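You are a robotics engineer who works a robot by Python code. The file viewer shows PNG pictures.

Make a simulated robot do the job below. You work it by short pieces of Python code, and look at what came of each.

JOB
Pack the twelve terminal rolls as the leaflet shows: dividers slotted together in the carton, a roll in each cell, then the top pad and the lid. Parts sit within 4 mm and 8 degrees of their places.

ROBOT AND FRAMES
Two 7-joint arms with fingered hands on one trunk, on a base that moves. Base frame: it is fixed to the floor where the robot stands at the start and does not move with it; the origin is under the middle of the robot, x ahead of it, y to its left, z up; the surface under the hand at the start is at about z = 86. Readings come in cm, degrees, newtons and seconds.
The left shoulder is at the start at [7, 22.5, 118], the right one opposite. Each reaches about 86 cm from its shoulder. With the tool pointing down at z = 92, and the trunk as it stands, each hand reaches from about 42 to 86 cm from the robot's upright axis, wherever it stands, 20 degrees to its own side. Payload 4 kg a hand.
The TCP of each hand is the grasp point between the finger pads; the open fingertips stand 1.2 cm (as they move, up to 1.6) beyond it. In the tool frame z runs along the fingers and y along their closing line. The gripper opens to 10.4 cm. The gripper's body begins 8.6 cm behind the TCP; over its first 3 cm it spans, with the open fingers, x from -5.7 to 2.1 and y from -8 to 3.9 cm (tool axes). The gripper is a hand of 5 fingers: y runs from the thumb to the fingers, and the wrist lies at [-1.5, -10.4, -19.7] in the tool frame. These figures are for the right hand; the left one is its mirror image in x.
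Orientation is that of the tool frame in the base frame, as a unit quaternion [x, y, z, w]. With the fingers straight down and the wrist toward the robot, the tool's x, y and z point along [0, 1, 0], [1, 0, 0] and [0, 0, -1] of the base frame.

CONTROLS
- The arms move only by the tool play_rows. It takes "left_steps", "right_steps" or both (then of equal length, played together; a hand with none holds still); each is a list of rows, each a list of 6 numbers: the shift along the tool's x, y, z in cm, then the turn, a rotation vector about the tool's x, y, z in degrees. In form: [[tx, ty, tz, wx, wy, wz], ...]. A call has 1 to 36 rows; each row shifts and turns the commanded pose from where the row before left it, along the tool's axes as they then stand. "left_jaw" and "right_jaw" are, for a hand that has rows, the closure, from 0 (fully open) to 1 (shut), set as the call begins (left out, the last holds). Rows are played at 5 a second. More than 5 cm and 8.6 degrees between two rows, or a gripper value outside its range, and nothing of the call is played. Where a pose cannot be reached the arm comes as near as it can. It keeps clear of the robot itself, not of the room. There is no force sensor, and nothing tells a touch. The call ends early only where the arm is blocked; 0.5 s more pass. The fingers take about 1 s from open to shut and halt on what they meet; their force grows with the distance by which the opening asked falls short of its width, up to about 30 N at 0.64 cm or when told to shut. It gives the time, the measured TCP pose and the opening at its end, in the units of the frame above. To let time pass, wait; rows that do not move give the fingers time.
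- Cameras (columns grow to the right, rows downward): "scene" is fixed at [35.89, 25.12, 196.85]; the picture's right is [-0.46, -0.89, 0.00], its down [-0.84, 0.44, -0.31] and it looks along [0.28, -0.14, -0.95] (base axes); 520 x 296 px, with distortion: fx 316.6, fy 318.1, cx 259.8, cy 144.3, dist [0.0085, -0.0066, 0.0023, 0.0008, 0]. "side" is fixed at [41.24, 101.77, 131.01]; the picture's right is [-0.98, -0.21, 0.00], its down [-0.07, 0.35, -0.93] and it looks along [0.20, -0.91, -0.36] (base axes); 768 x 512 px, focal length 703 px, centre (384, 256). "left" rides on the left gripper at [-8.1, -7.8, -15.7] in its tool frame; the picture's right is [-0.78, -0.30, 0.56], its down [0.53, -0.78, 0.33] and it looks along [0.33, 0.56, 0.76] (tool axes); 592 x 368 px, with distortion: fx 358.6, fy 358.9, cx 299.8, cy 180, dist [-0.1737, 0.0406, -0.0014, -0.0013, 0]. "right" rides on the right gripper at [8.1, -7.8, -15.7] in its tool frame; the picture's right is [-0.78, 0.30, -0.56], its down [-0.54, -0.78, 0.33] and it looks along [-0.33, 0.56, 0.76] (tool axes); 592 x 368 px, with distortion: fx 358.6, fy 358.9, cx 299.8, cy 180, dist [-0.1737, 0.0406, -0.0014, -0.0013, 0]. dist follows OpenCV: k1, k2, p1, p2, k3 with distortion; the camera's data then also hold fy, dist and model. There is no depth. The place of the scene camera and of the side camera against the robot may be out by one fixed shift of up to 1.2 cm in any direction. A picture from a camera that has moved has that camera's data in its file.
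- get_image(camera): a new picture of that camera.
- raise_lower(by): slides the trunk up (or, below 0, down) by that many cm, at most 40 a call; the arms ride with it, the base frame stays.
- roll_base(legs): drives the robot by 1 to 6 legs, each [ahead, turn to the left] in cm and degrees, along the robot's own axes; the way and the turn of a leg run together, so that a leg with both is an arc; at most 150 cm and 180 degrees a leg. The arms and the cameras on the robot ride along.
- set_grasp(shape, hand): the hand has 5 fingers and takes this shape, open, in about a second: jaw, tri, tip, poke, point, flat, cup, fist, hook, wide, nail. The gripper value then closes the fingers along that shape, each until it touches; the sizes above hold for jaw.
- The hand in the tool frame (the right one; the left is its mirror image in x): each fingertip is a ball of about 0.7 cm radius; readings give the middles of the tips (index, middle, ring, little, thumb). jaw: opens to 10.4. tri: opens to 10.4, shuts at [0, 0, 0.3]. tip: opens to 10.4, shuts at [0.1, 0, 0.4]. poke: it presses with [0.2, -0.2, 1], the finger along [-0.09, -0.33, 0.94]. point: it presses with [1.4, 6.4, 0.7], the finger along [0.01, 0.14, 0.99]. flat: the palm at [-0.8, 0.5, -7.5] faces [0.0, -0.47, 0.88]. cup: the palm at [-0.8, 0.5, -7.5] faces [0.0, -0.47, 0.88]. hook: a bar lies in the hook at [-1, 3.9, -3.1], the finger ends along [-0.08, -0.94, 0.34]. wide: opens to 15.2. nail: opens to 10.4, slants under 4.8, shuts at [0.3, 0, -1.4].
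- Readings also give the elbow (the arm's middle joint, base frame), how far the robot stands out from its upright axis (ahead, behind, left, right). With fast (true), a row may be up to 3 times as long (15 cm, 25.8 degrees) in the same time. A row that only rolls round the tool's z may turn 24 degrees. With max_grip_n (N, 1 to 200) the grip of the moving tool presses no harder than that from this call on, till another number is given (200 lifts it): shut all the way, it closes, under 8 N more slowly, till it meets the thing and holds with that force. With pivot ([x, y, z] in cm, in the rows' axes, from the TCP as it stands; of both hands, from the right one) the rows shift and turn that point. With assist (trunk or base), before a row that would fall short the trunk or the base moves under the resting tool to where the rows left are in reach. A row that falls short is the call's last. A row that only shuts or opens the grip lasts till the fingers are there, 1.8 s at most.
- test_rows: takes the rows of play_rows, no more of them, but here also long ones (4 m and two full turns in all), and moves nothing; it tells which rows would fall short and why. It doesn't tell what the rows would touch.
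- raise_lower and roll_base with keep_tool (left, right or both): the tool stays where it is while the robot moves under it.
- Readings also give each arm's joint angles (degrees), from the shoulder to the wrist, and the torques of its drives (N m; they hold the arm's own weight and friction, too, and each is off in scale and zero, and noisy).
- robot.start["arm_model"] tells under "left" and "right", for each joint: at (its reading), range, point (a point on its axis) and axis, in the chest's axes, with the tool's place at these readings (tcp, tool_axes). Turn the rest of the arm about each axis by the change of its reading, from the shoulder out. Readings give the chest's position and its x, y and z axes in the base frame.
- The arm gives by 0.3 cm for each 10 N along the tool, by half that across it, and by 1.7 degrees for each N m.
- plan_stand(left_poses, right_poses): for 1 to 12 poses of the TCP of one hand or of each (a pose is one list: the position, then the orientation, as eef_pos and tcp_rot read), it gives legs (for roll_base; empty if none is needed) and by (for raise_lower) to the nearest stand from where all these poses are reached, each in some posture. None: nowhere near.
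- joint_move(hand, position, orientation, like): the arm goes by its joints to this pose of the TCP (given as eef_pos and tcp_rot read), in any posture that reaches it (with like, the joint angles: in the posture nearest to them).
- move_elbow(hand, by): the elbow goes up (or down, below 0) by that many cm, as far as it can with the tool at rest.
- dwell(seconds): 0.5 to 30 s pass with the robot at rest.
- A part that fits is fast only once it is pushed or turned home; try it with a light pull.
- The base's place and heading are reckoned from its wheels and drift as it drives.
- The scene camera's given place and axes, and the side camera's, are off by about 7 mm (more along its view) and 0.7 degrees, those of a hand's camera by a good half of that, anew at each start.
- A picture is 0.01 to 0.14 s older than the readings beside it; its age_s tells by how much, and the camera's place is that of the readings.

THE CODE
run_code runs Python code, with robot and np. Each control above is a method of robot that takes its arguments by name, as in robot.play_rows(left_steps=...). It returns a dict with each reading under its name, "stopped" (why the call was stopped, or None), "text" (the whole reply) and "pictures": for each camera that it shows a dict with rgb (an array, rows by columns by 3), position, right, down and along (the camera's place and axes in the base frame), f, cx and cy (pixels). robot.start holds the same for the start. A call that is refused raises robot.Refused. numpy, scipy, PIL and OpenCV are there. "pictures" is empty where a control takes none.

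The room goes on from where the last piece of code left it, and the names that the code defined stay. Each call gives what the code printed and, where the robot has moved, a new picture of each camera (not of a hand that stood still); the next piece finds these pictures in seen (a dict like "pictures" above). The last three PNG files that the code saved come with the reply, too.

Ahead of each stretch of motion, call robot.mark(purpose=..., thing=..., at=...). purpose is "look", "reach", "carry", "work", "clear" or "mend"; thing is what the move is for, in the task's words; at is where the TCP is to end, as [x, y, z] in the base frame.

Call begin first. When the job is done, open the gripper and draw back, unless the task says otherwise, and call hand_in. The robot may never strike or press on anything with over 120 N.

Request:
begin()

```text
The code runs in /workdir/runs/start0.
t: 0.0
left_eef_pos: [45.16, 37.43, 111.48]
left_tcp_rot: [0.707, 0.707, 0.0, 0.0]
left_gripper_width: 10.34
left_shape: jaw
left_fingertips: [[-0.6, 5.89, 0.34], [1.17, 5.95, 0.45], [2.82, 5.99, 0.05], [4.32, 5.69, -1.9], [0.05, -5.87, 0.2]]
left_joint angles: [42.9, 69.9, -6.0, 121.3, 72.9, -100.5, 31.8]
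left_joint torques: [7.57, 11.54, 3.97, -0.91, -0.33, 0.37, 0.07]
left_elbow: [16.5, 53.52, 110.85]
right_eef_pos: [53.77, -5.55, 119.61]
right_tcp_rot: [0.707, 0.707, 0.0, -0.001]
right_gripper_width: 10.39
right_shape: jaw
right_fingertips: [[0.6, 5.83, 0.32], [-1.0, 5.86, 0.45], [-2.8, 5.89, 0.01], [-4.28, 5.69, -1.85], [0.02, -5.83, 0.19]]
right_joint angles: [99.1, 22.3, -62.3, 98.4, -114.3, 108.3, -114.2]
right_joint torques: [14.95, 0.69, 6.01, -0.7, -0.71, -0.29, -0.08]
right_elbow: [37.78, -33.25, 124.02]
trunk travel left (down, up): [-67.5, 26.5]
robot x, y, heading: [-0.05, 0.15, 0.0]
stands out: [61.4, 27.0, 61.2, 40.7]
chest position: [0.05, 0.1, 118.1]
chest axes: [[1.0, 0.0, -0.0002], [0.0, 1.0, -0.0001], [0.0002, 0.0001, 1.0]]
at 0 s; pictures: scene, right, left, side
```

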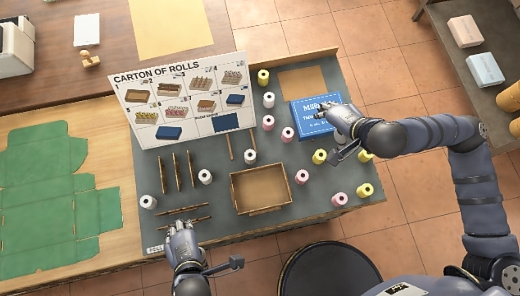

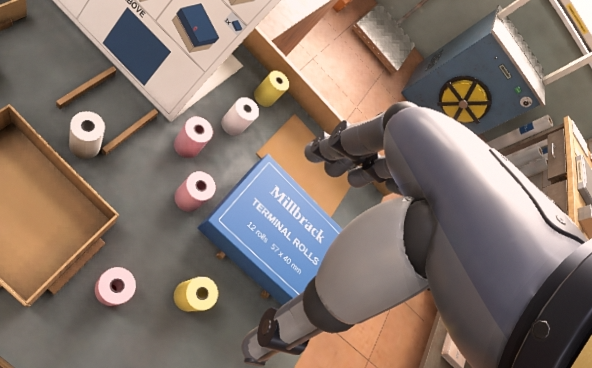

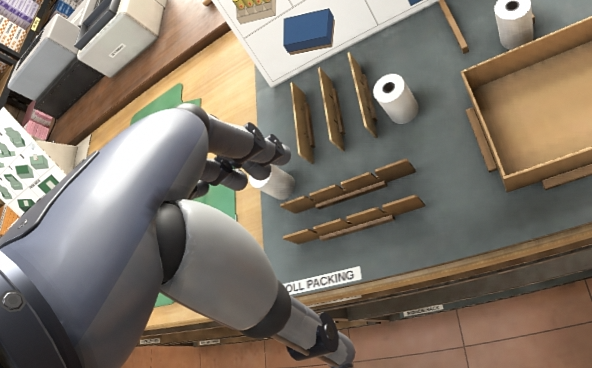

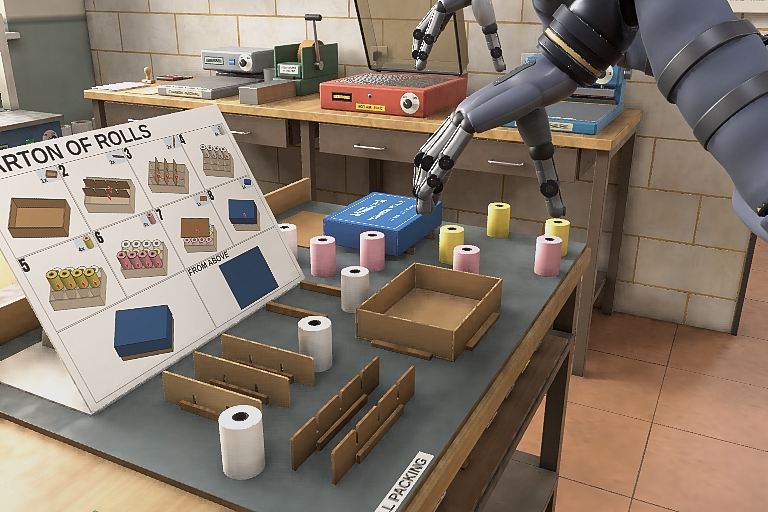

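```python
import numpy as np, cv2
from PIL import Image
print(robot.start.keys())
P=robot.start['pictures']
for k,v in P.items():
    print(k,{a:b for a,b in v.items() if a!='rgb'}, v['rgb'].shape)
def save(img,name,box=None,s=3):
    if box is not None:
        x0,y0,x1,y1=box; img=img[y0:y1,x0:x1]
    im=cv2.resize(img,None,fx=s,fy=s,interpolation=cv2.INTER_CUBIC)
    Image.fromarray(im).save(name)
save(P['side']['rgb'],'a.png',(0,90,320,420),4)
save(P['scene']['rgb'],'b.png',(90,30,400,280),5)
print(robot.start['arm_model'])
```

```text
dict_keys(['stopped', 'text', 't', 'left_eef_pos', 'left_tcp_rot', 'left_gripper_width', 'left_shape', 'left_fingertips', 'left_joint angles', 'left_joint torques', 'left_elbow', 'right_eef_pos', 'right_tcp_rot', 'right_gripper_width', 'right_shape', 'right_fingertips', 'right_joint angles', 'right_joint torques', 'right_elbow', 'trunk travel left (down, up)', 'robot x, y, heading', 'stands out', 'chest position', 'chest axes', 'pictures', 'arm_model'])
scene {'position': array([ 35.89,  25.12, 196.85]), 'right': array([-0.46  , -0.8879,  0.    ]), 'down': array([-0.8432,  0.4368, -0.3134]), 'along': array([ 0.2783, -0.1442, -0.9496]), 'f': 316.6, 'cx': 259.8, 'cy': 144.3, 'fy': 318.1, 'dist': array([ 0.0085, -0.0066,  0.0023,  0.0008,  0.    ]), 'model': 'radial', 'age_s': 0.116} (296, 520, 3)
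right {'position': array([ 45.88,   2.67, 135.4 ]), 'right': array([ 0.298 , -0.7757,  0.5563]), 'down': array([-0.7767, -0.5358, -0.331 ]), 'along': array([ 0.5549, -0.3334, -0.7622]), 'f': 358.6, 'cx': 299.8, 'cy': 180.0, 'fy': 358.9, 'dist': array([-0.1737,  0.0406, -0.0014, -0.0013,  0.    ]), 'model': 'radial', 'age_s': 0.042} (368, 592, 3)
left {'position': array([ 37.45,  29.26, 127.23]), 'right': array([-0.2956, -0.7766, -0.5564]), 'down': array([-0.7776,  0.5339, -0.3322]), 'along': array([ 0.555 ,  0.3345, -0.7617]), 'f': 358.6, 'cx': 299.8, 'cy': 180.0, 'fy': 358.9, 'dist': array([-0.1737,  0.0406, -0.0014, -0.0013,  0.    ]), 'model': 'radial', 'age_s': 0.031} (368, 592, 3)
side {'position': array([ 41.24, 101.77, 131.01]), 'right': array([-0.9776, -0.2104,  0.    ]), 'down': array([-0.0749,  0.3481, -0.9345]), 'along': array([ 0.1966, -0.9136, -0.3561]), 'f': 703.4, 'cx': 384.0, 'cy': 256.0, 'age_s': 0.082} (512, 768, 3)
{'left': {'at': [42.88, 69.91, -5.96, 121.3, 72.9, -100.48, 31.83], 'range': [[-66.0, 170.0], [-23.0, 147.0], [-147.0, 147.0], [2.0, 144.0], [-164.0, 164.0], [-115.0, 115.0], [-172.0, 172.0]], 'point': [[6.98, 15.48, 0.01], [6.98, 22.48, 0.01], [9.29, 31.78, -2.48], [16.29, 53.4, -7.08], [23.05, 49.83, -0.45], [34.81, 38.9, 13.21], [38.11, 38.9, 8.82]], 'axis': [[0.0, -1.0, -0.0001], [0.7326, -0.0001, 0.6806], [-0.2339, -0.9392, 0.2516], [0.5597, -0.3416, -0.755], [-0.5579, 0.5184, -0.6481], [-0.4212, -0.8497, -0.3172], [-0.6017, 0.0001, 0.7987]], 'slides': [False, False, False, False, False, False, False], 'tcp': [45.25, 37.4, -6.52], 'tool_axes': [[0.0, 1.0, -0.0001], [1.0, 0.0, -0.0002], [-0.0002, -0.0001, -1.0]]}, 'right': {'at': [99.1, 22.33, -62.29, 98.44, -114.29, 108.33, -114.21], 'range': [[-66.0, 170.0], [-23.0, 147.0], [-147.0, 147.0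], [2.0, 144.0], [-164.0, 164.0], [-115.0, 115.0], [-172.0, 172.0]], 'point': [[6.98, -15.52, 0.01], [6.98, -22.52, 0.0], [16.02, -26.28, 1.45], [37.64, -33.42, 5.86], [40.72, -25.34, 11.12], [43.29, -7.09, 21.35], [46.6, -7.09, 16.96]], 'axis': [[0.0, -1.0, -0.0001], [0.1584, 0.0001, -0.9874], [0.9133, -0.38, 0.1465], [-0.3147, -0.4303, 0.8461], [0.1216, 0.8657, 0.4855], [-0.7286, 0.41, -0.5487], [0.6017, 0.0003, -0.7988]], 'slides': [False, False, False, False, False, False, False], 'tcp': [53.73, -5.59, 1.63], 'tool_axes': [[-0.0002, 1.0, 0.0002], [1.0, 0.0002, -0.0002], [-0.0002, 0.0002, -1.0]]}}
at 0 s; pictures: a.png, b.png
```

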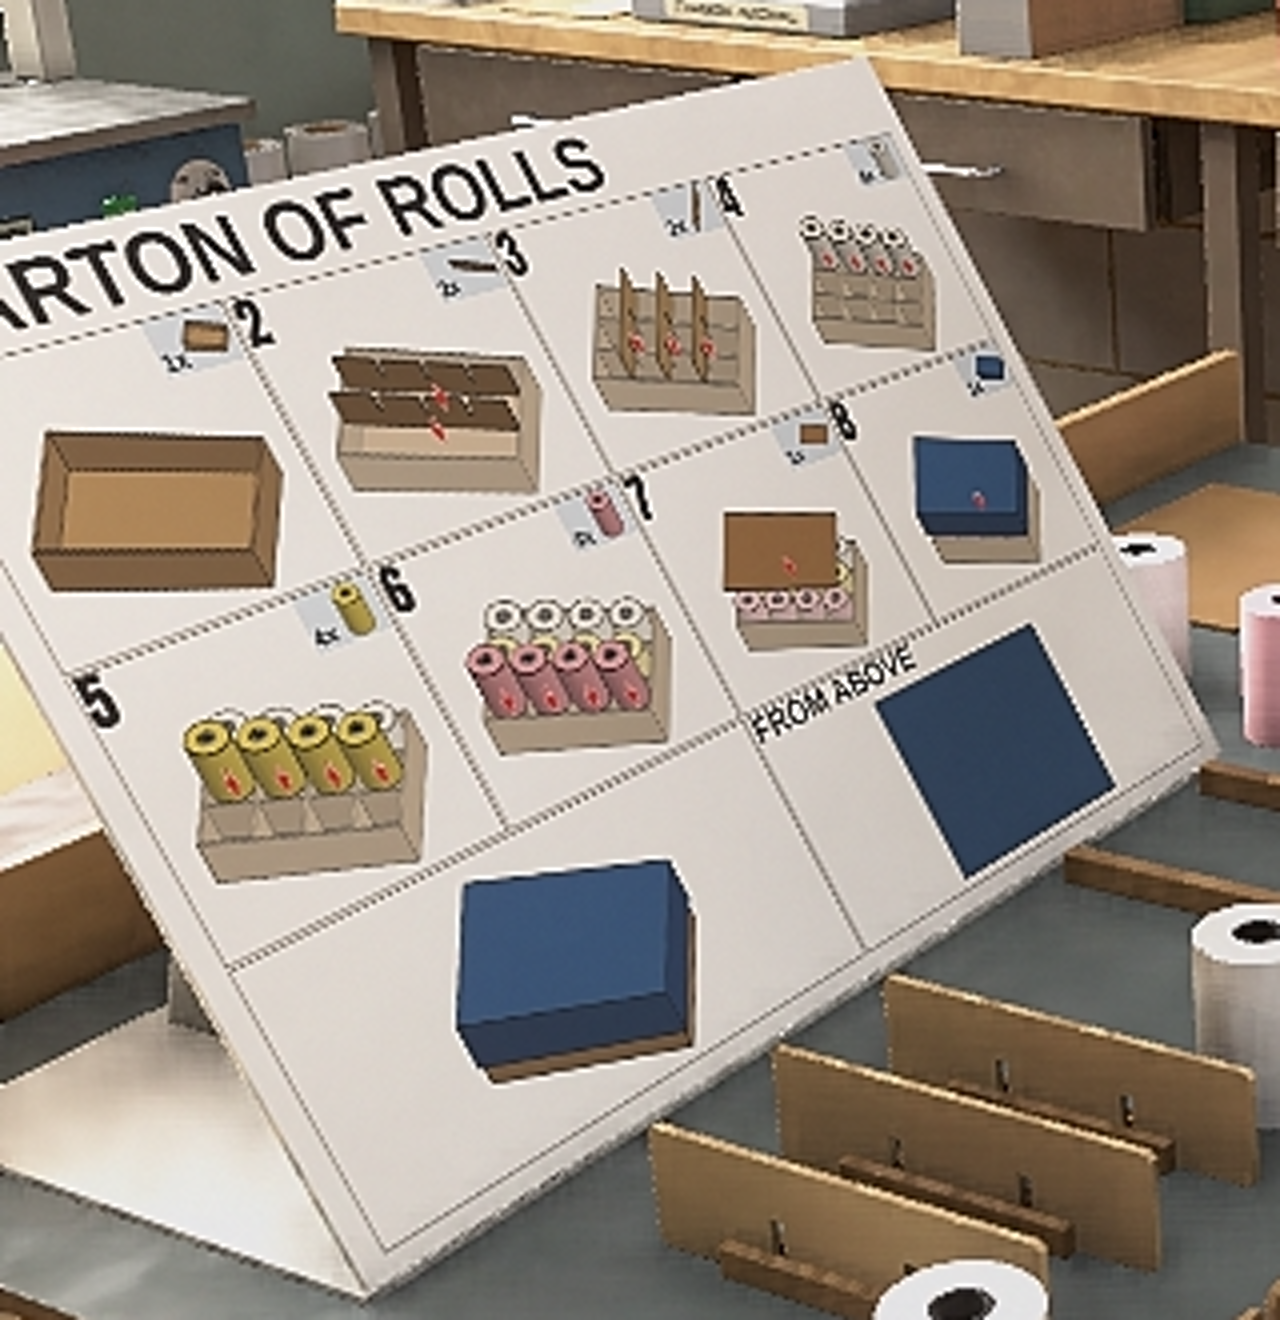

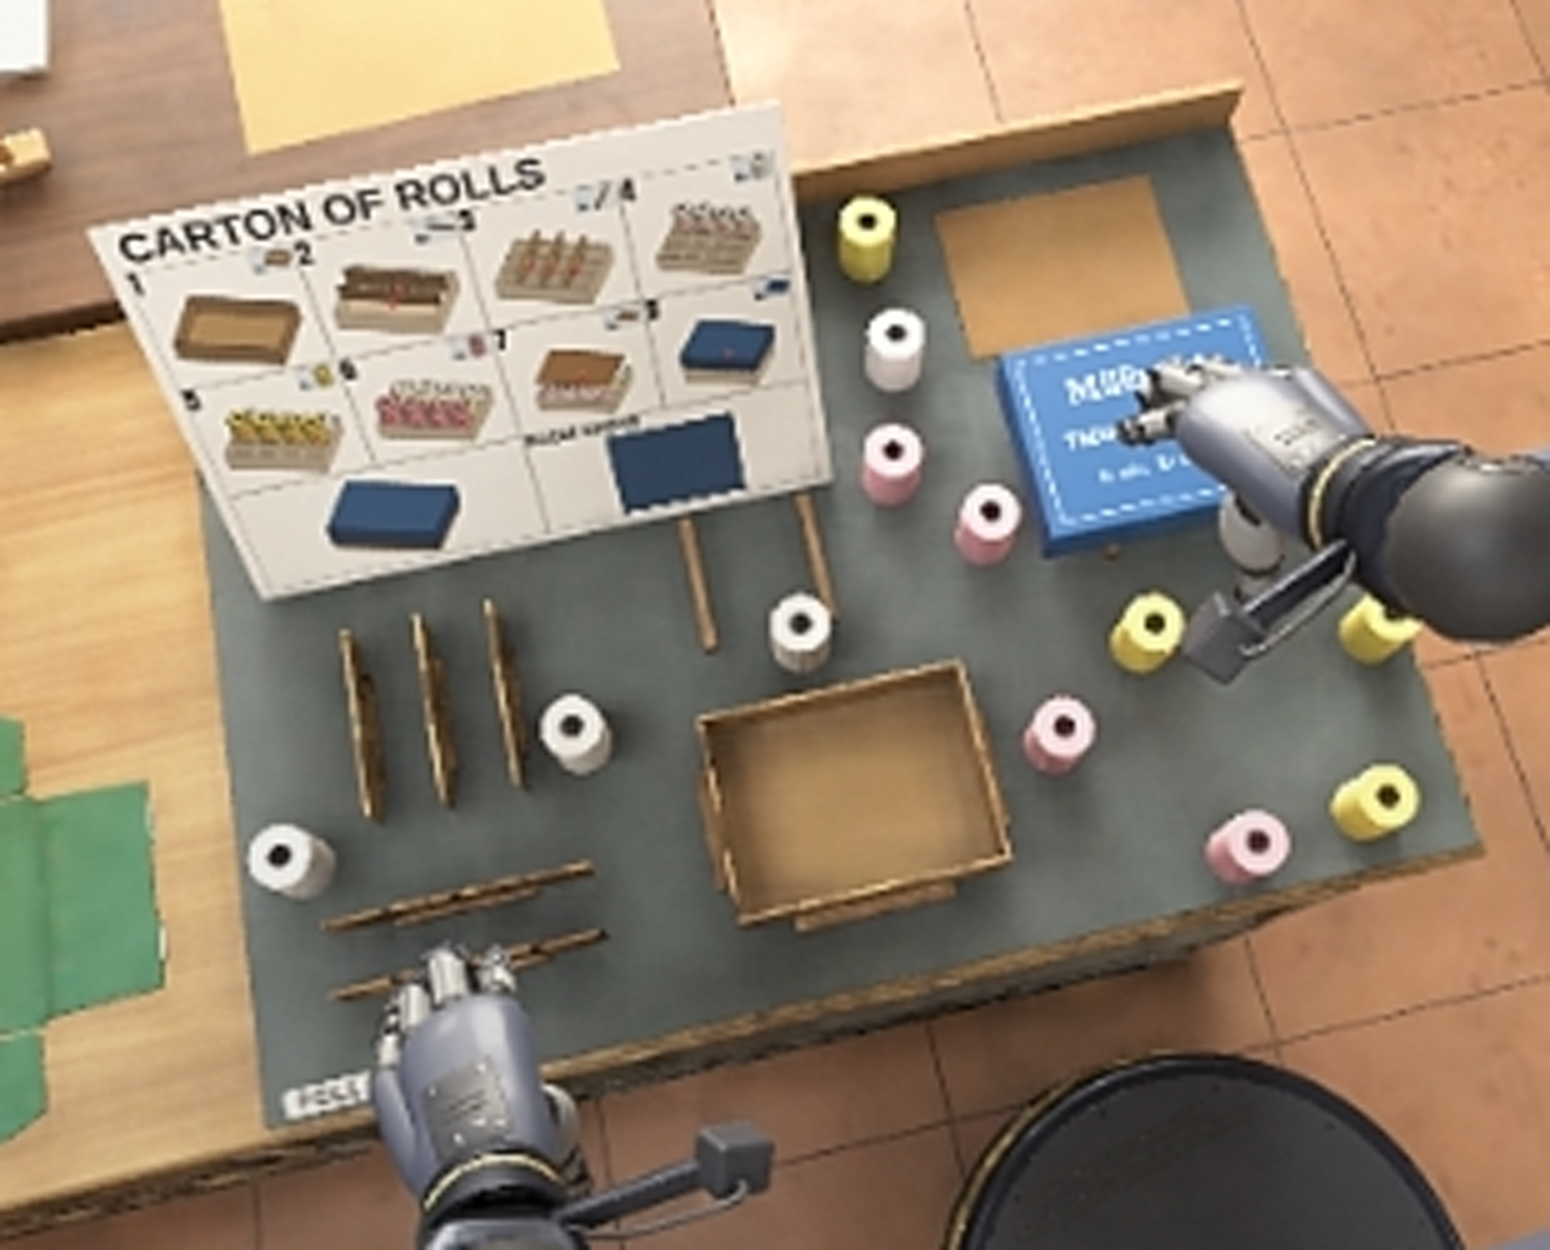

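```python
import time, pickle
def grab(cam,n=6):
    ims=[];
    for i in range(n):
        r=robot.get_image(camera=cam); p=r['pictures'][cam]; ims.append(p['rgb'].astype(np.float32))
    p=dict(p); p['rgb']=np.clip(np.mean(ims,0)+0.5,0,255).astype(np.uint8); p['ims']=ims
    return p
S0={c:grab(c,6) for c in ['scene','side','left','right']}
for c in S0: print(c, np.std(S0[c]['ims'],0).mean())
save(S0['left']['rgb'],'a.png',(230,0,592,300),4)
save(S0['right']['rgb'],'b.png',(0,0,400,368),4)
save(S0['side']['rgb'],'c.png',(140,170,600,512),3.4)
```

```text
scene 0.6614123
side 0.6625109
left 4.6540565
right 4.029278
at 0 s; pictures: a.png, b.png, c.png
```

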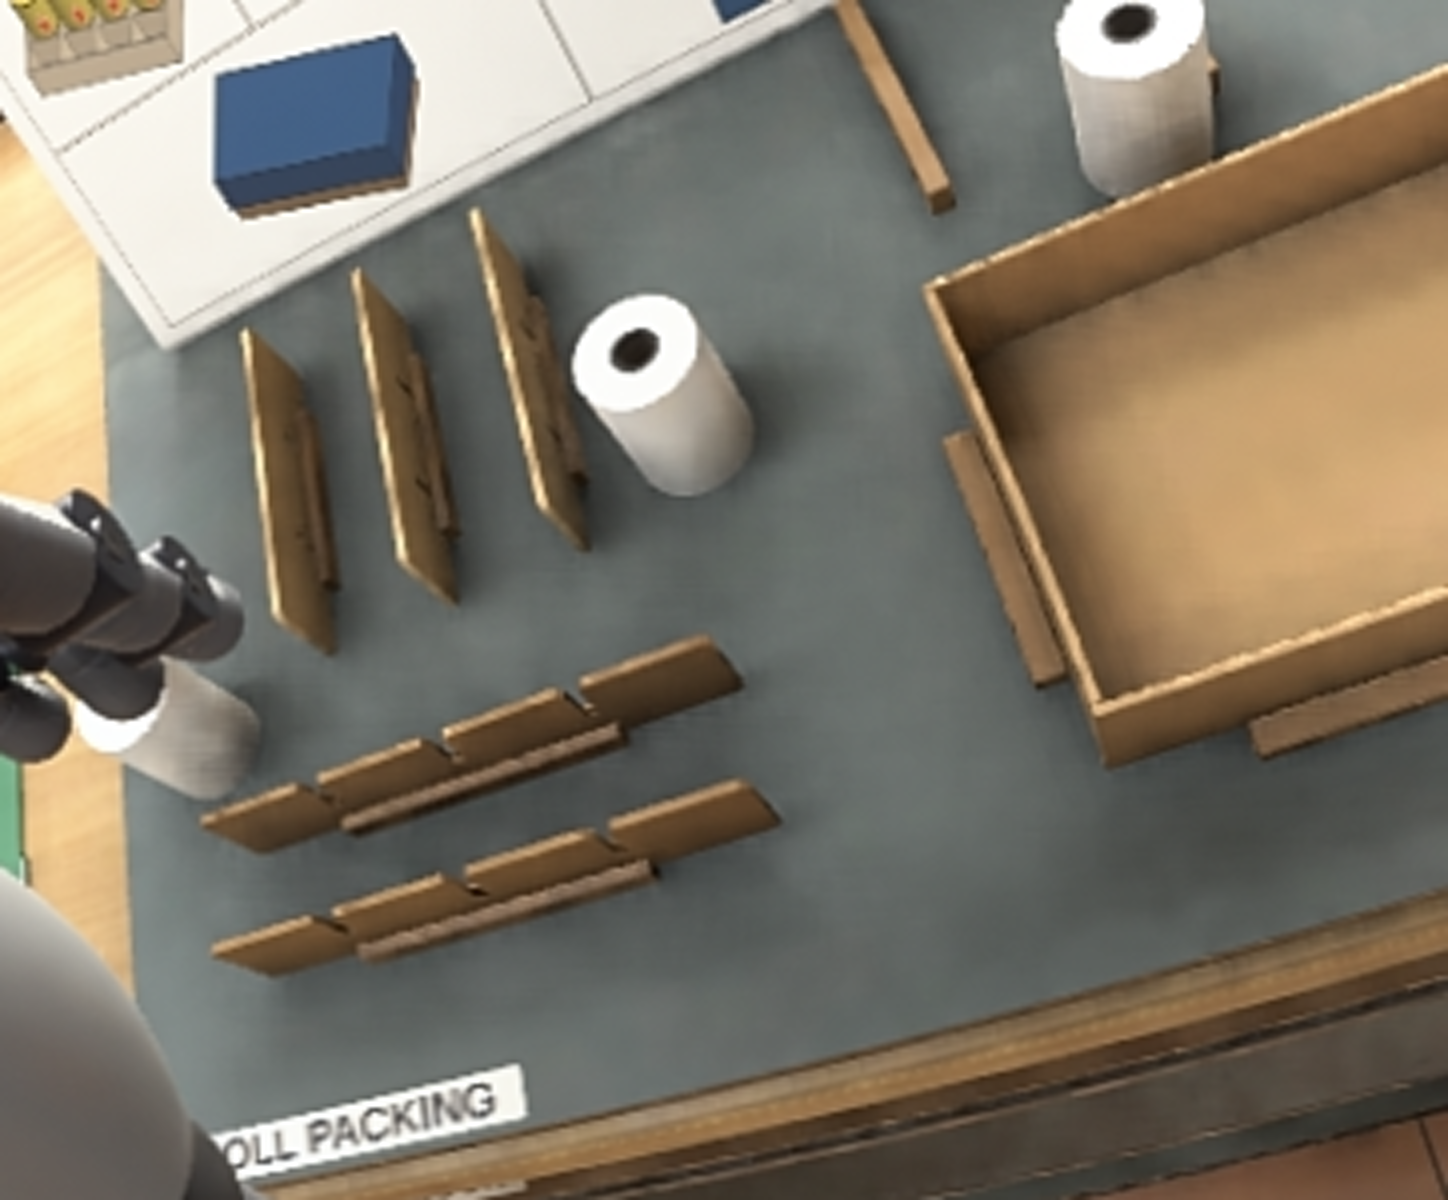

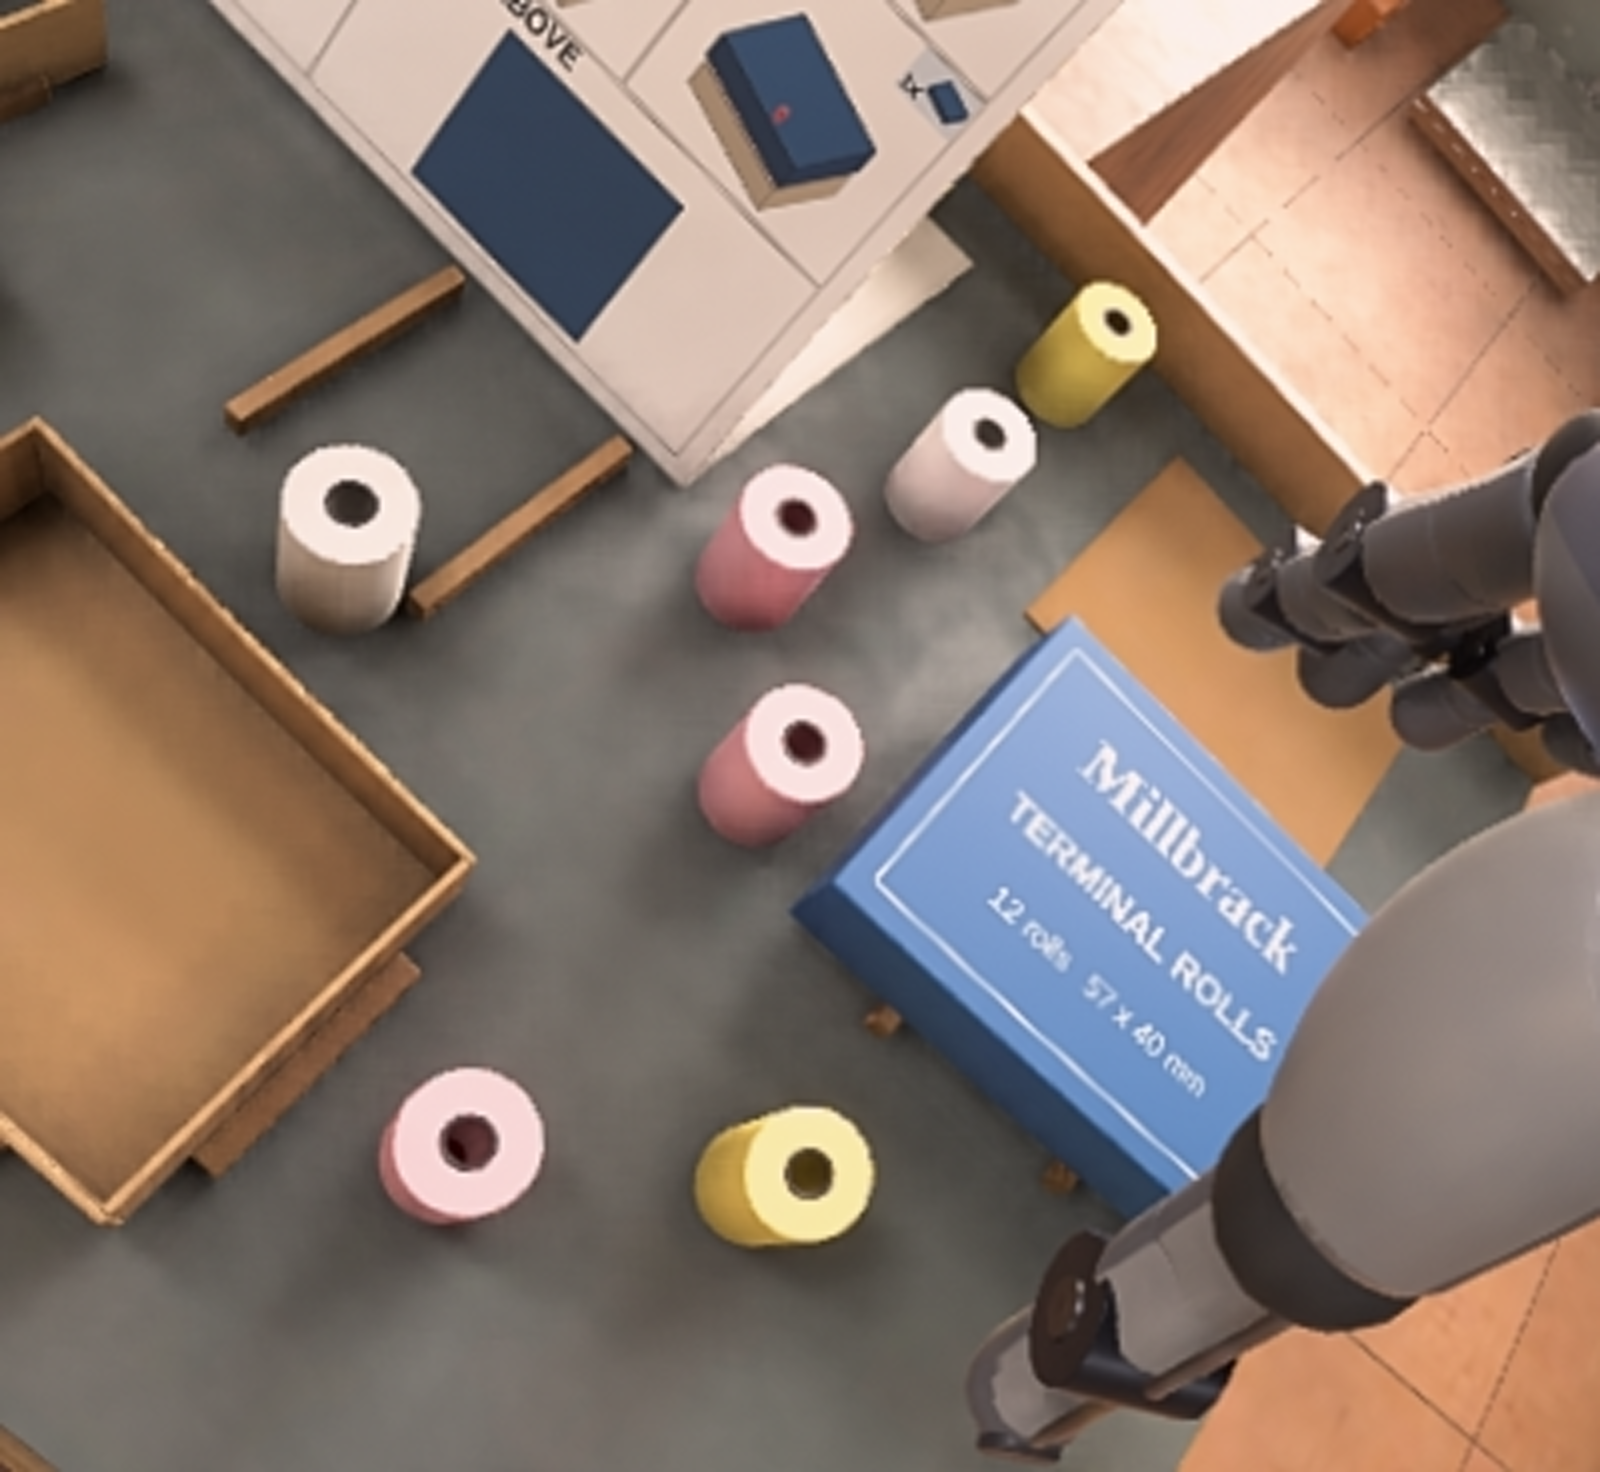

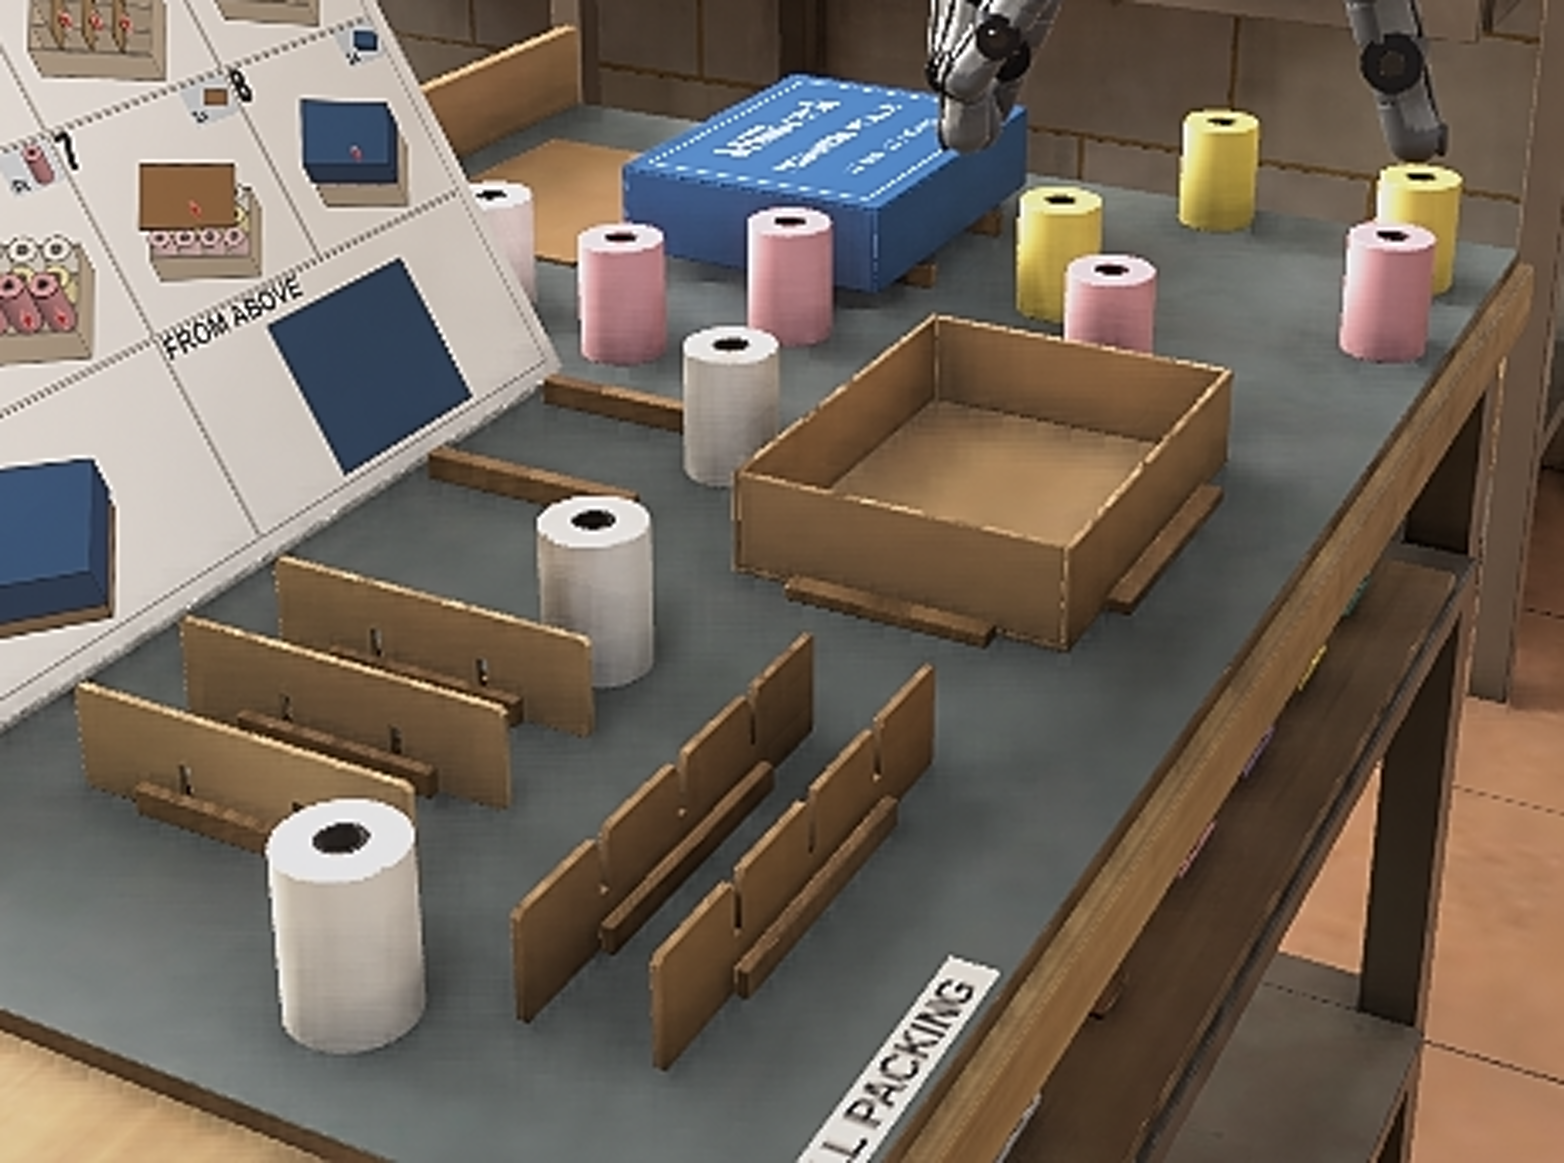

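```python
from scipy.spatial.transform import Rotation as Rot
from scipy.optimize import least_squares
np.set_printoptions(precision=2,suppress=True,linewidth=160)
def camR(p):
    M=np.stack([p['right'],p['down'],p['along']],1); u,s,vt=np.linalg.svd(M); return u@vt
def proj(p,X):
    X=np.atleast_2d(np.array(X,float)); R=camR(p); Y=(X-p['position'])@R
    x=Y[:,0]/Y[:,2]; y=Y[:,1]/Y[:,2]
    if 'dist' in p:
        k1,k2,p1,p2,k3=p['dist']; r2=x*x+y*y; d=1+k1*r2+k2*r2*r2+k3*r2**3
        x,y=x*d+2*p1*x*y+p2*(r2+2*x*x), y*d+p1*(r2+2*y*y)+2*p2*x*y
    return np.stack([p['f']*x+p['cx'],p.get('fy',p['f'])*y+p['cy']],1)
def ray(p,uv):
    K=np.array([[p['f'],0,p['cx']],[0,p.get('fy',p['f']),p['cy']],[0,0,1]])
    d=np.array(p.get('dist',np.zeros(5)),float)
    n=cv2.undistortPointsIter(np.array(uv,float).reshape(-1,1,2),K,d,None,None,(3,50,1e-9)).reshape(-1,2)
    v=np.c_[n,np.ones(len(n))]@camR(p).T
    return v/np.linalg.norm(v,axis=1,keepdims=True)
def onz(p,uv,z):
    v=ray(p,uv); t=(z-p['position'][2])/v[:,2]; r=p['position']+v*t[:,None]
    return r[0] if np.ndim(uv)==1 else r
def tri(obs):
    A=np.zeros((3,3));b=np.zeros(3)
    for p,uv in obs:
        v=ray(p,uv)[0]; M=np.eye(3)-np.outer(v,v); A+=M;b+=M@p['position']
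    X=np.linalg.solve(A,b); return X,[ (proj(p,X)[0]-uv).round(1) for p,uv in obs]
def Z(u,v,x0,y0,s): return np.array([x0+(u+0.5)/s-0.5,y0+(v+0.5)/s-0.5])
def hole(p,uv,r=4):
    g=p['rgb'].astype(float).mean(2); uv=np.array(uv,float)
    for it in range(4):
        yy,xx=np.mgrid[0:g.shape[0],0:g.shape[1]]
        m=((xx-uv[0])**2/r[0]**2+(yy-uv[1])**2/r[1]**2<=1) if np.ndim(r) else ((xx-uv[0])**2+(yy-uv[1])**2<=r*r)
        hi=np.percentile(g[m],80); lo=g[m].min()
        w=np.clip((hi-g)/(hi-lo)*1.6-0.3,0,1)*m
        uv=np.array([(w*xx).sum(),(w*yy).sum()])/w.sum()
    return uv
sc=lambda u,v:Z(u,v,90,30,5); sd=lambda u,v:Z(u,v,140,170,3.4); lf=lambda u,v:Z(u,v,230,0,4); rt=lambda u,v:Z(u,v,0,0,4)
obs={
'W1':{'scene':sc(280,855),'side':sd(340,838)},
'W2':{'scene':sc(572,726),'side':sd(594,519),'left':lf(634,349)},
'W3':{'scene':sc(800,623),'side':sd(731,344),'left':lf(1129,22),'right':rt(351,502)},
'W4':{'scene':sc(897,332),'side':sd(491,193),'right':rt(990,434)},
'Y1':{'scene':sc(867,220),'right':rt(1118,321)},
'P1':{'scene':sc(893,449),'side':sd(621,236),'right':rt(797,517)},
'P2':{'scene':sc(991,510),'side':sd(790,220),'right':rt(804,742)},
'P3':{'scene':sc(1065,725),'side':sd(1111,269),'right':rt(469,1142)},
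'Y2':{'scene':sc(1156,622),'side':sd(1061,199),'right':rt(808,1173)},
'P4':{'scene':sc(1259,841),'side':sd(1391,235)},
'Y3':{'scene':sc(1389,796),'side':sd(1422,176)},
'Y4':{'side':sd(1221,121)},
}
rr={'scene':4,'side':(9,3.6),'left':9,'right':9}
for k,o in obs.items():
    for c in o:
        r=rr[c]
        if c=='side' and k=='W1': r=(13,7)
        if c=='side' and k=='W2': r=(10,5)
        if c=='right' and k in('Y1',): r=6
        if c=='right' and k in('W4',): r=7
        if c=='right' and k in('P3','Y2'): r=11
        n=hole(S0[c],o[c],r); 
        if np.linalg.norm(n-o[c])<1.2: o[c]=n
        else: print('keep',k,c,n-o[c])
obs.update({
'cBL':{'scene':sc(699,719),'side':sd(735,472),'left':lf(926,287),'right':rt(38,419)},
'cBR':{'scene':sc(962,661),'side':sd(935,314),'right':rt(476,859)},
'cFR':{'scene':sc(1012,857),'side':sd(1232,369),'right':rt(107,1225)},
'cFL':{'scene':sc(739,922),'side':sd(1069,549),'left':lf(1095,713)},
'cFLb':{'side':sd(1068,650),'left':lf(1108,768)},
'S1b':{'scene':sc(344,631),'side':sd(79,683),'left':lf(245,329)},
'S2b':{'scene':sc(416,615),'side':sd(184,617),'left':lf(356,269)},
'S3b':{'scene':sc(488,600),'side':sd(280,558),'left':lf(475,208)},
'S1f':{'side':sd(414,786),'left':lf(277,615)},
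'S2f':{'side':sd(509,708),'left':lf(402,563)},
'S3f':{'side':sd(591,638),'left':lf(541,510)},
'L1l':{'scene':sc(322,927),'side':sd(514,913),'left':lf(202,822)},
'L1r':{'scene':sc(592,864),'side':sd(808,632),'left':lf(707,636)},
'L2l':{'scene':sc(332,997),'side':sd(654,958),'left':lf(212,952)},
'L2r':{'scene':sc(606,932),'side':sd(931,662),'left':lf(742,780)},
'lidBL':{'scene':sc(1003,354),'side':sd(624,165),'right':rt(1073,616)},
'lidFL':{'scene':sc(1050,541),'side':sd(877,204),'right':rt(832,880)},
'lidFLb':{'side':sd(876,291),'right':rt(791,912)},
'lidBR':{'scene':sc(1253,305),'side':sd(793,74)},
'padBL':{'scene':sc(936,214),'right':rt(1179,457)},
'padFL':{'scene':sc(972,359),'right':rt(1027,614)},
'padBR':{'scene':sc(1149,175),'side':sd(553,139)},
'leafBL':{'scene':sc(267,601),'left':lf(168,350)},
'leafBR':{'scene':sc(833,483),'side':sd(560,368),'right':rt(683,486)},
})
for k,o in obs.items():
    if len(o)>1:
        X,e=tri([(S0[c],uv) for c,uv in o.items()]); print(k,X,list(o),*e)
```

```text
keep Y3 side [ 1.82 -1.67]
keep Y4 side [ 1.65 -2.99]
W1 [65.83 50.89 94.45] ['scene', 'side'] [0.3 0.4] [-1.6 -0.4]
W2 [65.21 30.   94.07] ['scene', 'side', 'left'] [ 2.2 -1.2] [-0.4 -1.2] [-5.4  5.4]
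W3 [64.8  13.04 93.8 ] ['scene', 'side', 'left', 'right'] [ 2.6 -2.1] [-1.6  0.2] [-1.4  2.4] [-7.8 -1.5]
W4 [80.75 -2.43 94.25] ['scene', 'side', 'right'] [ 1.7 -1.2] [-1.  -0.4] [-5.1 -0.8]
Y1 [89.69 -4.64 94.45] ['scene', 'right'] [ 1.4 -1.2] [-3.9 -1.2]
P1 [72.91  1.85 94.07] ['scene', 'side', 'right'] [ 1.9 -1.5] [-1.4 -0.1] [-6.7 -0.8]
P2 [65.86 -2.05 94.1 ] ['scene', 'side', 'right'] [ 1.9 -1.7] [-1.7 -0.4] [-7.8  0.2]
P3 [50.52  0.74 93.68] ['scene', 'side', 'right'] [ 2.2 -2.3] [-2.6  0.7] [-11.1   2. ]
Y2 [53.88 -8.05 94.05] ['scene', 'side', 'right'] [ 1.8 -2.2] [-2.3 -0.5] [-9.9  2.8]
P4 [37.81 -5.45 94.22] ['scene', 'side'] [-0. -0.] [0. 0.]
Y3 [ 36.39 -14.49  94.32] ['scene', 'side'] [0.1 0.1] [-0.3 -0. ]
cBL [62.42 21.86 92.18] ['scene', 'side', 'left', 'right'] [ 2.9 -2.4] [-1.9  0.7] [-1.8  3.6] [-7.8 -2.3]
cBR [57.81  4.43 92.37] ['scene', 'side', 'right'] [ 2.  -2.1] [-2.2  0.5] [-9.6  0.9]
cFR [44.69  7.62 91.96] ['scene', 'side', 'right'] [ 2.6 -2.4] [-3.1  2. ] [-13.2   1.4]
cFL [49.06 25.8  92.67] ['scene', 'side', 'left'] [ 1.8 -1.8] [-0.7 -2. ] [-5.8  8.5]
cFLb [49.26 24.91 87.99] ['side', 'left'] [-2.5 -1.1] [1.6 2.9]
S1b [79.02 41.19 92.1 ] ['scene', 'side', 'left'] [ 2.4 -1.3] [-0.9 -0.3] [-4.3  3.9]
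S2b [77.75 36.38 92.12] ['scene', 'side', 'left'] [ 2.4 -1.1] [-0.8 -0.7] [-4.5  4.2]
S3b [76.42 31.6  92.13] ['scene', 'side', 'left'] [ 2.2 -1. ] [-0.7 -0.9] [-4.5  4.2]
S1f [66.84 43.6  91.57] ['side', 'left'] [-2.  -1.8] [1.  1.7]
S2f [65.47 38.88 91.69] ['side', 'left'] [-1.8 -1.6] [1.  1.8]
S3f [64.13 34.17 91.73] ['side', 'left'] [-1.  -0.9] [0.6 1.1]
L1l [61.43 49.75 91.8 ] ['scene', 'side', 'left'] [ 2.6 -2.3] [-1.3  0.7] [-5.3  5.7]
L1r [56.92 32.71 92.05] ['scene', 'side', 'left'] [ 1.9 -1.8] [-0.3 -1.2] [-5.1  6.6]
L2l [57.1  50.85 91.75] ['scene', 'side', 'left'] [ 2.4 -2.4] [-1.   1.2] [-5.2  5.8]
L2r [52.62 33.78 92.03] ['scene', 'side', 'left'] [ 1.7 -1.9] [-0.9 -1.3] [-4.3  7.5]
lidBL [75.78 -8.34 94.34] ['scene', 'side', 'right'] [ 1.3 -1.3] [-1.1 -1. ] [-5.5  0.5]
lidFL [62.12 -4.66 94.36] ['scene', 'side', 'right'] [ 2.  -2.3] [-1.4 -0.5] [-9.4  0.8]
lidFLb [62.59 -5.88 89.52] ['side', 'right'] [-2.6 -1.1] [-1.7  3.1]
lidBR [ 70.71 -25.49  94.48] ['scene', 'side'] [-0.2 -0.2] [0.5 0.1]
padBL [ 90.03 -10.88  90.06] ['scene', 'right'] [ 1.4 -1. ] [-3.3 -1.4]
padFL [78.25 -7.74 89.79] ['scene', 'right'] [ 1.8 -1.5] [-5.2 -1.5]
padBR [ 85.68 -26.84  89.3 ] ['scene', 'side'] [-0. -0.] [0. 0.]
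leafBL [85.26 45.87 88.57] ['scene', 'left'] [ 2.1 -1.5] [-3.7  3.7]
leafBR [74.69  5.75 88.86] ['scene', 'side', 'right'] [ 1.8 -2. ] [-0.8  0.4] [-6.7 -0.8]
at 0 s; pictures: none, as the robot has not moved
```

```python
def adj(p,d):
    q=dict(p); R=camR(p); R2=Rot.from_rotvec(np.radians(d[3:6])).as_matrix()@R
    q['position']=p['position']+d[:3]; q['right'],q['down'],q['along']=R2.T; return q
names=[k for k,o in obs.items() if len(o)>1]
X0=np.array([tri([(S0[c],uv) for c,uv in obs[k].items()])[0] for k in names])
cams=['scene','side','left','right']
def unpack(x):
    D=x[:24].reshape(4,6); sh=x[24:27]; X=x[27:].reshape(-1,3)
    C={c:adj(S0[c],np.r_[D[i,:3]+(sh if i<2 else 0),D[i,3:]]) for i,c in enumerate(cams)}
    return D,sh,X,C
def res(x):
    D,sh,X,C=unpack(x); r=[]
    for i,k in enumerate(names):
        s=0.3 if k[0] in 'WYP' else 0.6
        for c,uv in obs[k].items(): r+=list((proj(C[c],X[i])[0]-uv)/s)
    r+=list(D[:2,:3].ravel()/0.5)+list(D[:2,3:].ravel()/0.45)+list(D[2:,:3].ravel()/0.25)+list(D[2:,3:].ravel()/0.25)+list(sh/0.6)
    zs=[X[i,2] for i,k in enumerate(names) if k[0] in 'WYP']
    r+=list((np.array(zs)-np.mean(zs))/0.03)
    return np.array(r)
sol=least_squares(res,np.r_[np.zeros(27),X0.ravel()],loss='soft_l1')
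D,sh,X,C0=unpack(sol.x); print(D,sh,sol.cost)
W={}
for i,k in enumerate(names):
    W[k]=X[i]; print(k,X[i],*[(proj(C0[c],X[i])[0]-uv).round(1) for c,uv in obs[k].items()])
```

```text
[[ 0.18 -0.21 -0.06 -0.77 -0.19  0.19]
 [ 0.01  0.05  0.03  0.31  0.22  0.46]
 [ 0.01  0.03 -0.07 -0.17  0.14  0.11]
 [-0.06  0.01  0.08  0.06  0.1  -0.72]] [ 0.28 -0.22 -0.05] 15.630056774164178
W1 [67.02 49.5  92.86] [0.2 0. ] [-0.  0.]
W2 [66.24 29.14 92.85] [0.1 0. ] [ 0. -0.] [-0. -0.]
W3 [65.66 12.29 92.85] [ 0.1 -0. ] [0.2 0.1] [-0.1 -0.1] [ 0.  -0.1]
W4 [82.21 -3.75 92.85] [-0.   0.2] [-0.1  0.1] [0.1 0. ]
Y1 [91.5  -6.15 92.85] [-0.1 -0.1] [-0.   0.1]
P1 [74.09  0.71 92.85] [0.  0.1] [-0.  0.] [ 0. -0.]
P2 [66.91 -3.28 92.85] [0.1 0.1] [-0.  0.] [ 0. -0.]
P3 [51.19 -0.24 92.84] [-0.   0.1] [-0.  -0.1] [-0. -0.]
Y2 [54.67 -9.39 92.85] [-0.  -0.1] [ 0.1 -0. ] [ 0.  -0.1]
P4 [38.76 -7.75 92.85] [-0.1 -0. ] [ 0.  -0.1]
Y3 [ 37.34 -17.07  92.86] [0.1 0.1] [-0.1  0.1]
cBL [63.15 21.27 91.38] [ 0.2 -0. ] [0.  0.1] [-0.1 -0.1] [-0.1  0. ]
cBR [58.61  3.49 91.44] [-0.2 -0. ] [-0.2 -0.1] [-0.   0.2]
cFR [45.26  6.75 91.38] [0.4 0. ] [-0.4  0. ] [-0.1  0.1]
cFL [49.83 24.72 91.35] [ 0.1 -0.2] [0.1 0. ] [-0.1  0. ]
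cFLb [49.73 24.74 87.26] [-0.1 -0.1] [0.1 0.1]
S1b [80.11 40.6  90.97] [-0.1  0.1] [0. 0.] [ 0.  -0.1]
S2b [78.9  35.68 90.92] [0.1 0.1] [-0.1 -0.1] [0.1 0.1]
S3b [77.62 30.81 90.88] [0.1 0.2] [-0.2 -0.2] [0.1 0.2]
S1f [67.29 43.8  90.96] [-0.4 -0.3] [0.3 0.8]
S2f [65.98 39.01 91.04] [-0.4 -0.3] [0.3 0.6]
S3f [64.71 34.23 91.04] [0.3 0.2] [-0.2 -0.4]
L1l [62.14 49.12 90.88] [-0.1 -0.5] [0.2 0.1] [-0.2 -0.2]
L1r [57.78 31.9  90.89] [-0.4 -0.2] [0.1 0. ] [ 0.  -0.1]
L2l [57.75 50.22 90.9 ] [-0.4 -0.4] [0.5 0.2] [-0.2 -0.5]
L2r [53.37 33.05 90.97] [-0.9 -0.1] [-0.3 -0.2] [0.3 0.3]
lidBL [77.22 -9.85 92.83] [-0.3  0.1] [-0.2 -0.1] [0.  0.2]
lidFL [63.17 -6.07 93.05] [ 0.4 -0.6] [0.2 0.1] [-0.1 -0.1]
lidFLb [63.25 -6.25 88.46] [-0. -0.] [-0.  0.]
lidBR [ 72.68 -28.43  92.74] [-0.3 -0.6] [0.3 0.1]
padBL [ 92.39 -12.88  87.54] [-0.1  0.1] [0.1 0. ]
padFL [80.19 -9.62 87.14] [ 0.2 -0.1] [-0.1 -0. ]
padBR [ 88.05 -29.93  87.25] [-0.1 -0.1] [0.1 0. ]
leafBL [86.06 45.23 87.71] [-0.2  0.1] [ 0.1 -0.1]
leafBR [75.91  4.66 87.63] [-0.2 -0.4] [0.2 0.1] [ 0.  -0.1]
at 0 s; pictures: none, as the robot has not moved
```

```python
ZT=87.15
yaw0=np.degrees(np.arctan2(*( (W['cBL']+W['cBR']-W['cFL']-W['cFR'])[[1,0]])))
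d=(W['cBL']+W['cFL']-W['cBR']-W['cFR']); yaw1=np.degrees(np.arctan2(d[1],d[0]))-90
print(yaw0,yaw1)
YAW=(yaw0*13.7**2+yaw1*18.3**2)/(13.7**2+18.3**2)
CC=(W['cBL']+W['cBR']+W['cFL']+W['cFR'])/4; CC[2]=ZT
RT=Rot.from_euler('z',YAW,degrees=True).as_matrix()
toT=lambda X:(np.array(X)-CC)@RT
frT=lambda X:np.array(X,float)@RT.T+CC
print(CC,YAW)
W['Y4']=onz(C0['side'],sd(1221,121),92.85)
for k in W: print(k,toT(W[k]))
print('robot',toT([0,0,0]))
for n,uv in {'tFR':sc(1485,850),'tBR':sc(1228,128),'tFL':sc(268,1128)}.items(): print(n,onz(C0['scene'],uv,ZT),toT(onz(C0['scene'],uv,ZT)))
print('rail top',toT(tri([(C0['scene'],sc(1243,86)),(C0['side'],sd(574,27))])[0]))
print('leaf top R',toT(tri([(C0['scene'],sc(778,102)),(C0['side'],Z(865,57,0,90,4))])[0]))
def plan(p,z,u0,u1,v0,v1,s=15):
    vv,uu=np.meshgrid(np.arange(v1,v0,-1/s),np.arange(u1,u0,-1/s))
    X=frT(np.stack([uu.ravel(),vv.ravel(),np.full(uu.size,z)],1)); uv=proj(p,X).reshape(uu.shape+(2,)).astype(np.float32)
    im=cv2.remap(p['rgb'],uv[...,0],uv[...,1],cv2.INTER_CUBIC)
    for u in range(int(np.ceil(u0/5))*5,int(u1)+1,5):
        y=int((u1-u)*s); cv2.line(im,(0,y),(12,y),(255,0,0),1); cv2.putText(im,str(u),(14,y+4),0,0.45,(255,0,0),1)
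    for v in range(int(np.ceil(v0/5))*5,int(v1)+1,5):
        x=int((v1-v)*s); cv2.line(im,(x,0),(x,12),(255,0,0),1); cv2.putText(im,str(v),(x-8,26),0,0.45,(255,0,0),1)
    return im
Image.fromarray(plan(C0['scene'],0,-25,55,-50,50)).save('a.png')
Image.fromarray(plan(C0['right'],0,-10,55,-50,20,20)).save('b.png')
save(S0['side']['rgb'],'c.png',(250,165,450,275),7)
```

```text
-14.131529517729254 -14.280932251253176
[54.21 14.05 87.15] -14.227272717679167
W1 [ 3.7  37.5   5.71]
W2 [ 7.96 17.58  5.7 ]
W3 [11.53  1.1   5.7 ]
W4 [ 31.51 -10.38   5.7 ]
Y1 [ 41.1  -10.42   5.7 ]
P1 [22.55 -8.05  5.7 ]
P2 [ 16.57 -13.68   5.7 ]
P3 [  0.58 -14.6    5.69]
Y2 [  6.21 -22.61   5.7 ]
P4 [ -9.62 -24.94   5.7 ]
Y3 [ -8.7  -34.31   5.71]
cBL [6.89 9.19 4.23]
cBR [ 6.86 -9.16  4.29]
cFR [-6.88 -9.28  4.23]
cFL [-6.87  9.26  4.2 ]
cFLb [-6.97  9.26  0.11]
S1b [18.58 32.1   3.82]
S2b [18.62 27.04  3.77]
S3b [18.58 21.99  3.73]
S1f [ 5.36 32.05  3.81]
S2f [ 5.27 27.09  3.89]
S3f [ 5.22 22.13  3.89]
L1l [-0.93 35.94  3.73]
L1r [-0.93 18.17  3.74]
L2l [-5.46 35.93  3.75]
L2r [-5.48 18.2   3.82]
lidBL [ 28.18 -17.51   5.68]
lidFL [ 13.63 -17.3    5.9 ]
lidFLb [ 13.75 -17.46   1.31]
lidBR [ 28.35 -36.64   5.59]
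padBL [ 43.62 -16.72   0.39]
padFL [ 31.   -16.57  -0.01]
padBR [ 43.61 -34.32   0.1 ]
leafBL [23.21 38.04  0.56]
leafBR [23.34 -3.77  0.48]
Y4 [  3.33 -38.81   5.7 ]
robot [-49.1  -26.95 -87.15]
tFR [ 31.25 -23.25  87.15] [-13.09 -41.81   0.  ]
tBR [ 88.92 -37.95  87.15] [ 46.42 -41.88   0.  ]
tFL [52.54 57.71 87.15] [-12.35  41.91   0.  ]
rail top [ 46.87 -42.04   4.87]
leaf top R [38.2  -3.73 26.54]
at 0 s; pictures: a.png, b.png, c.png
```

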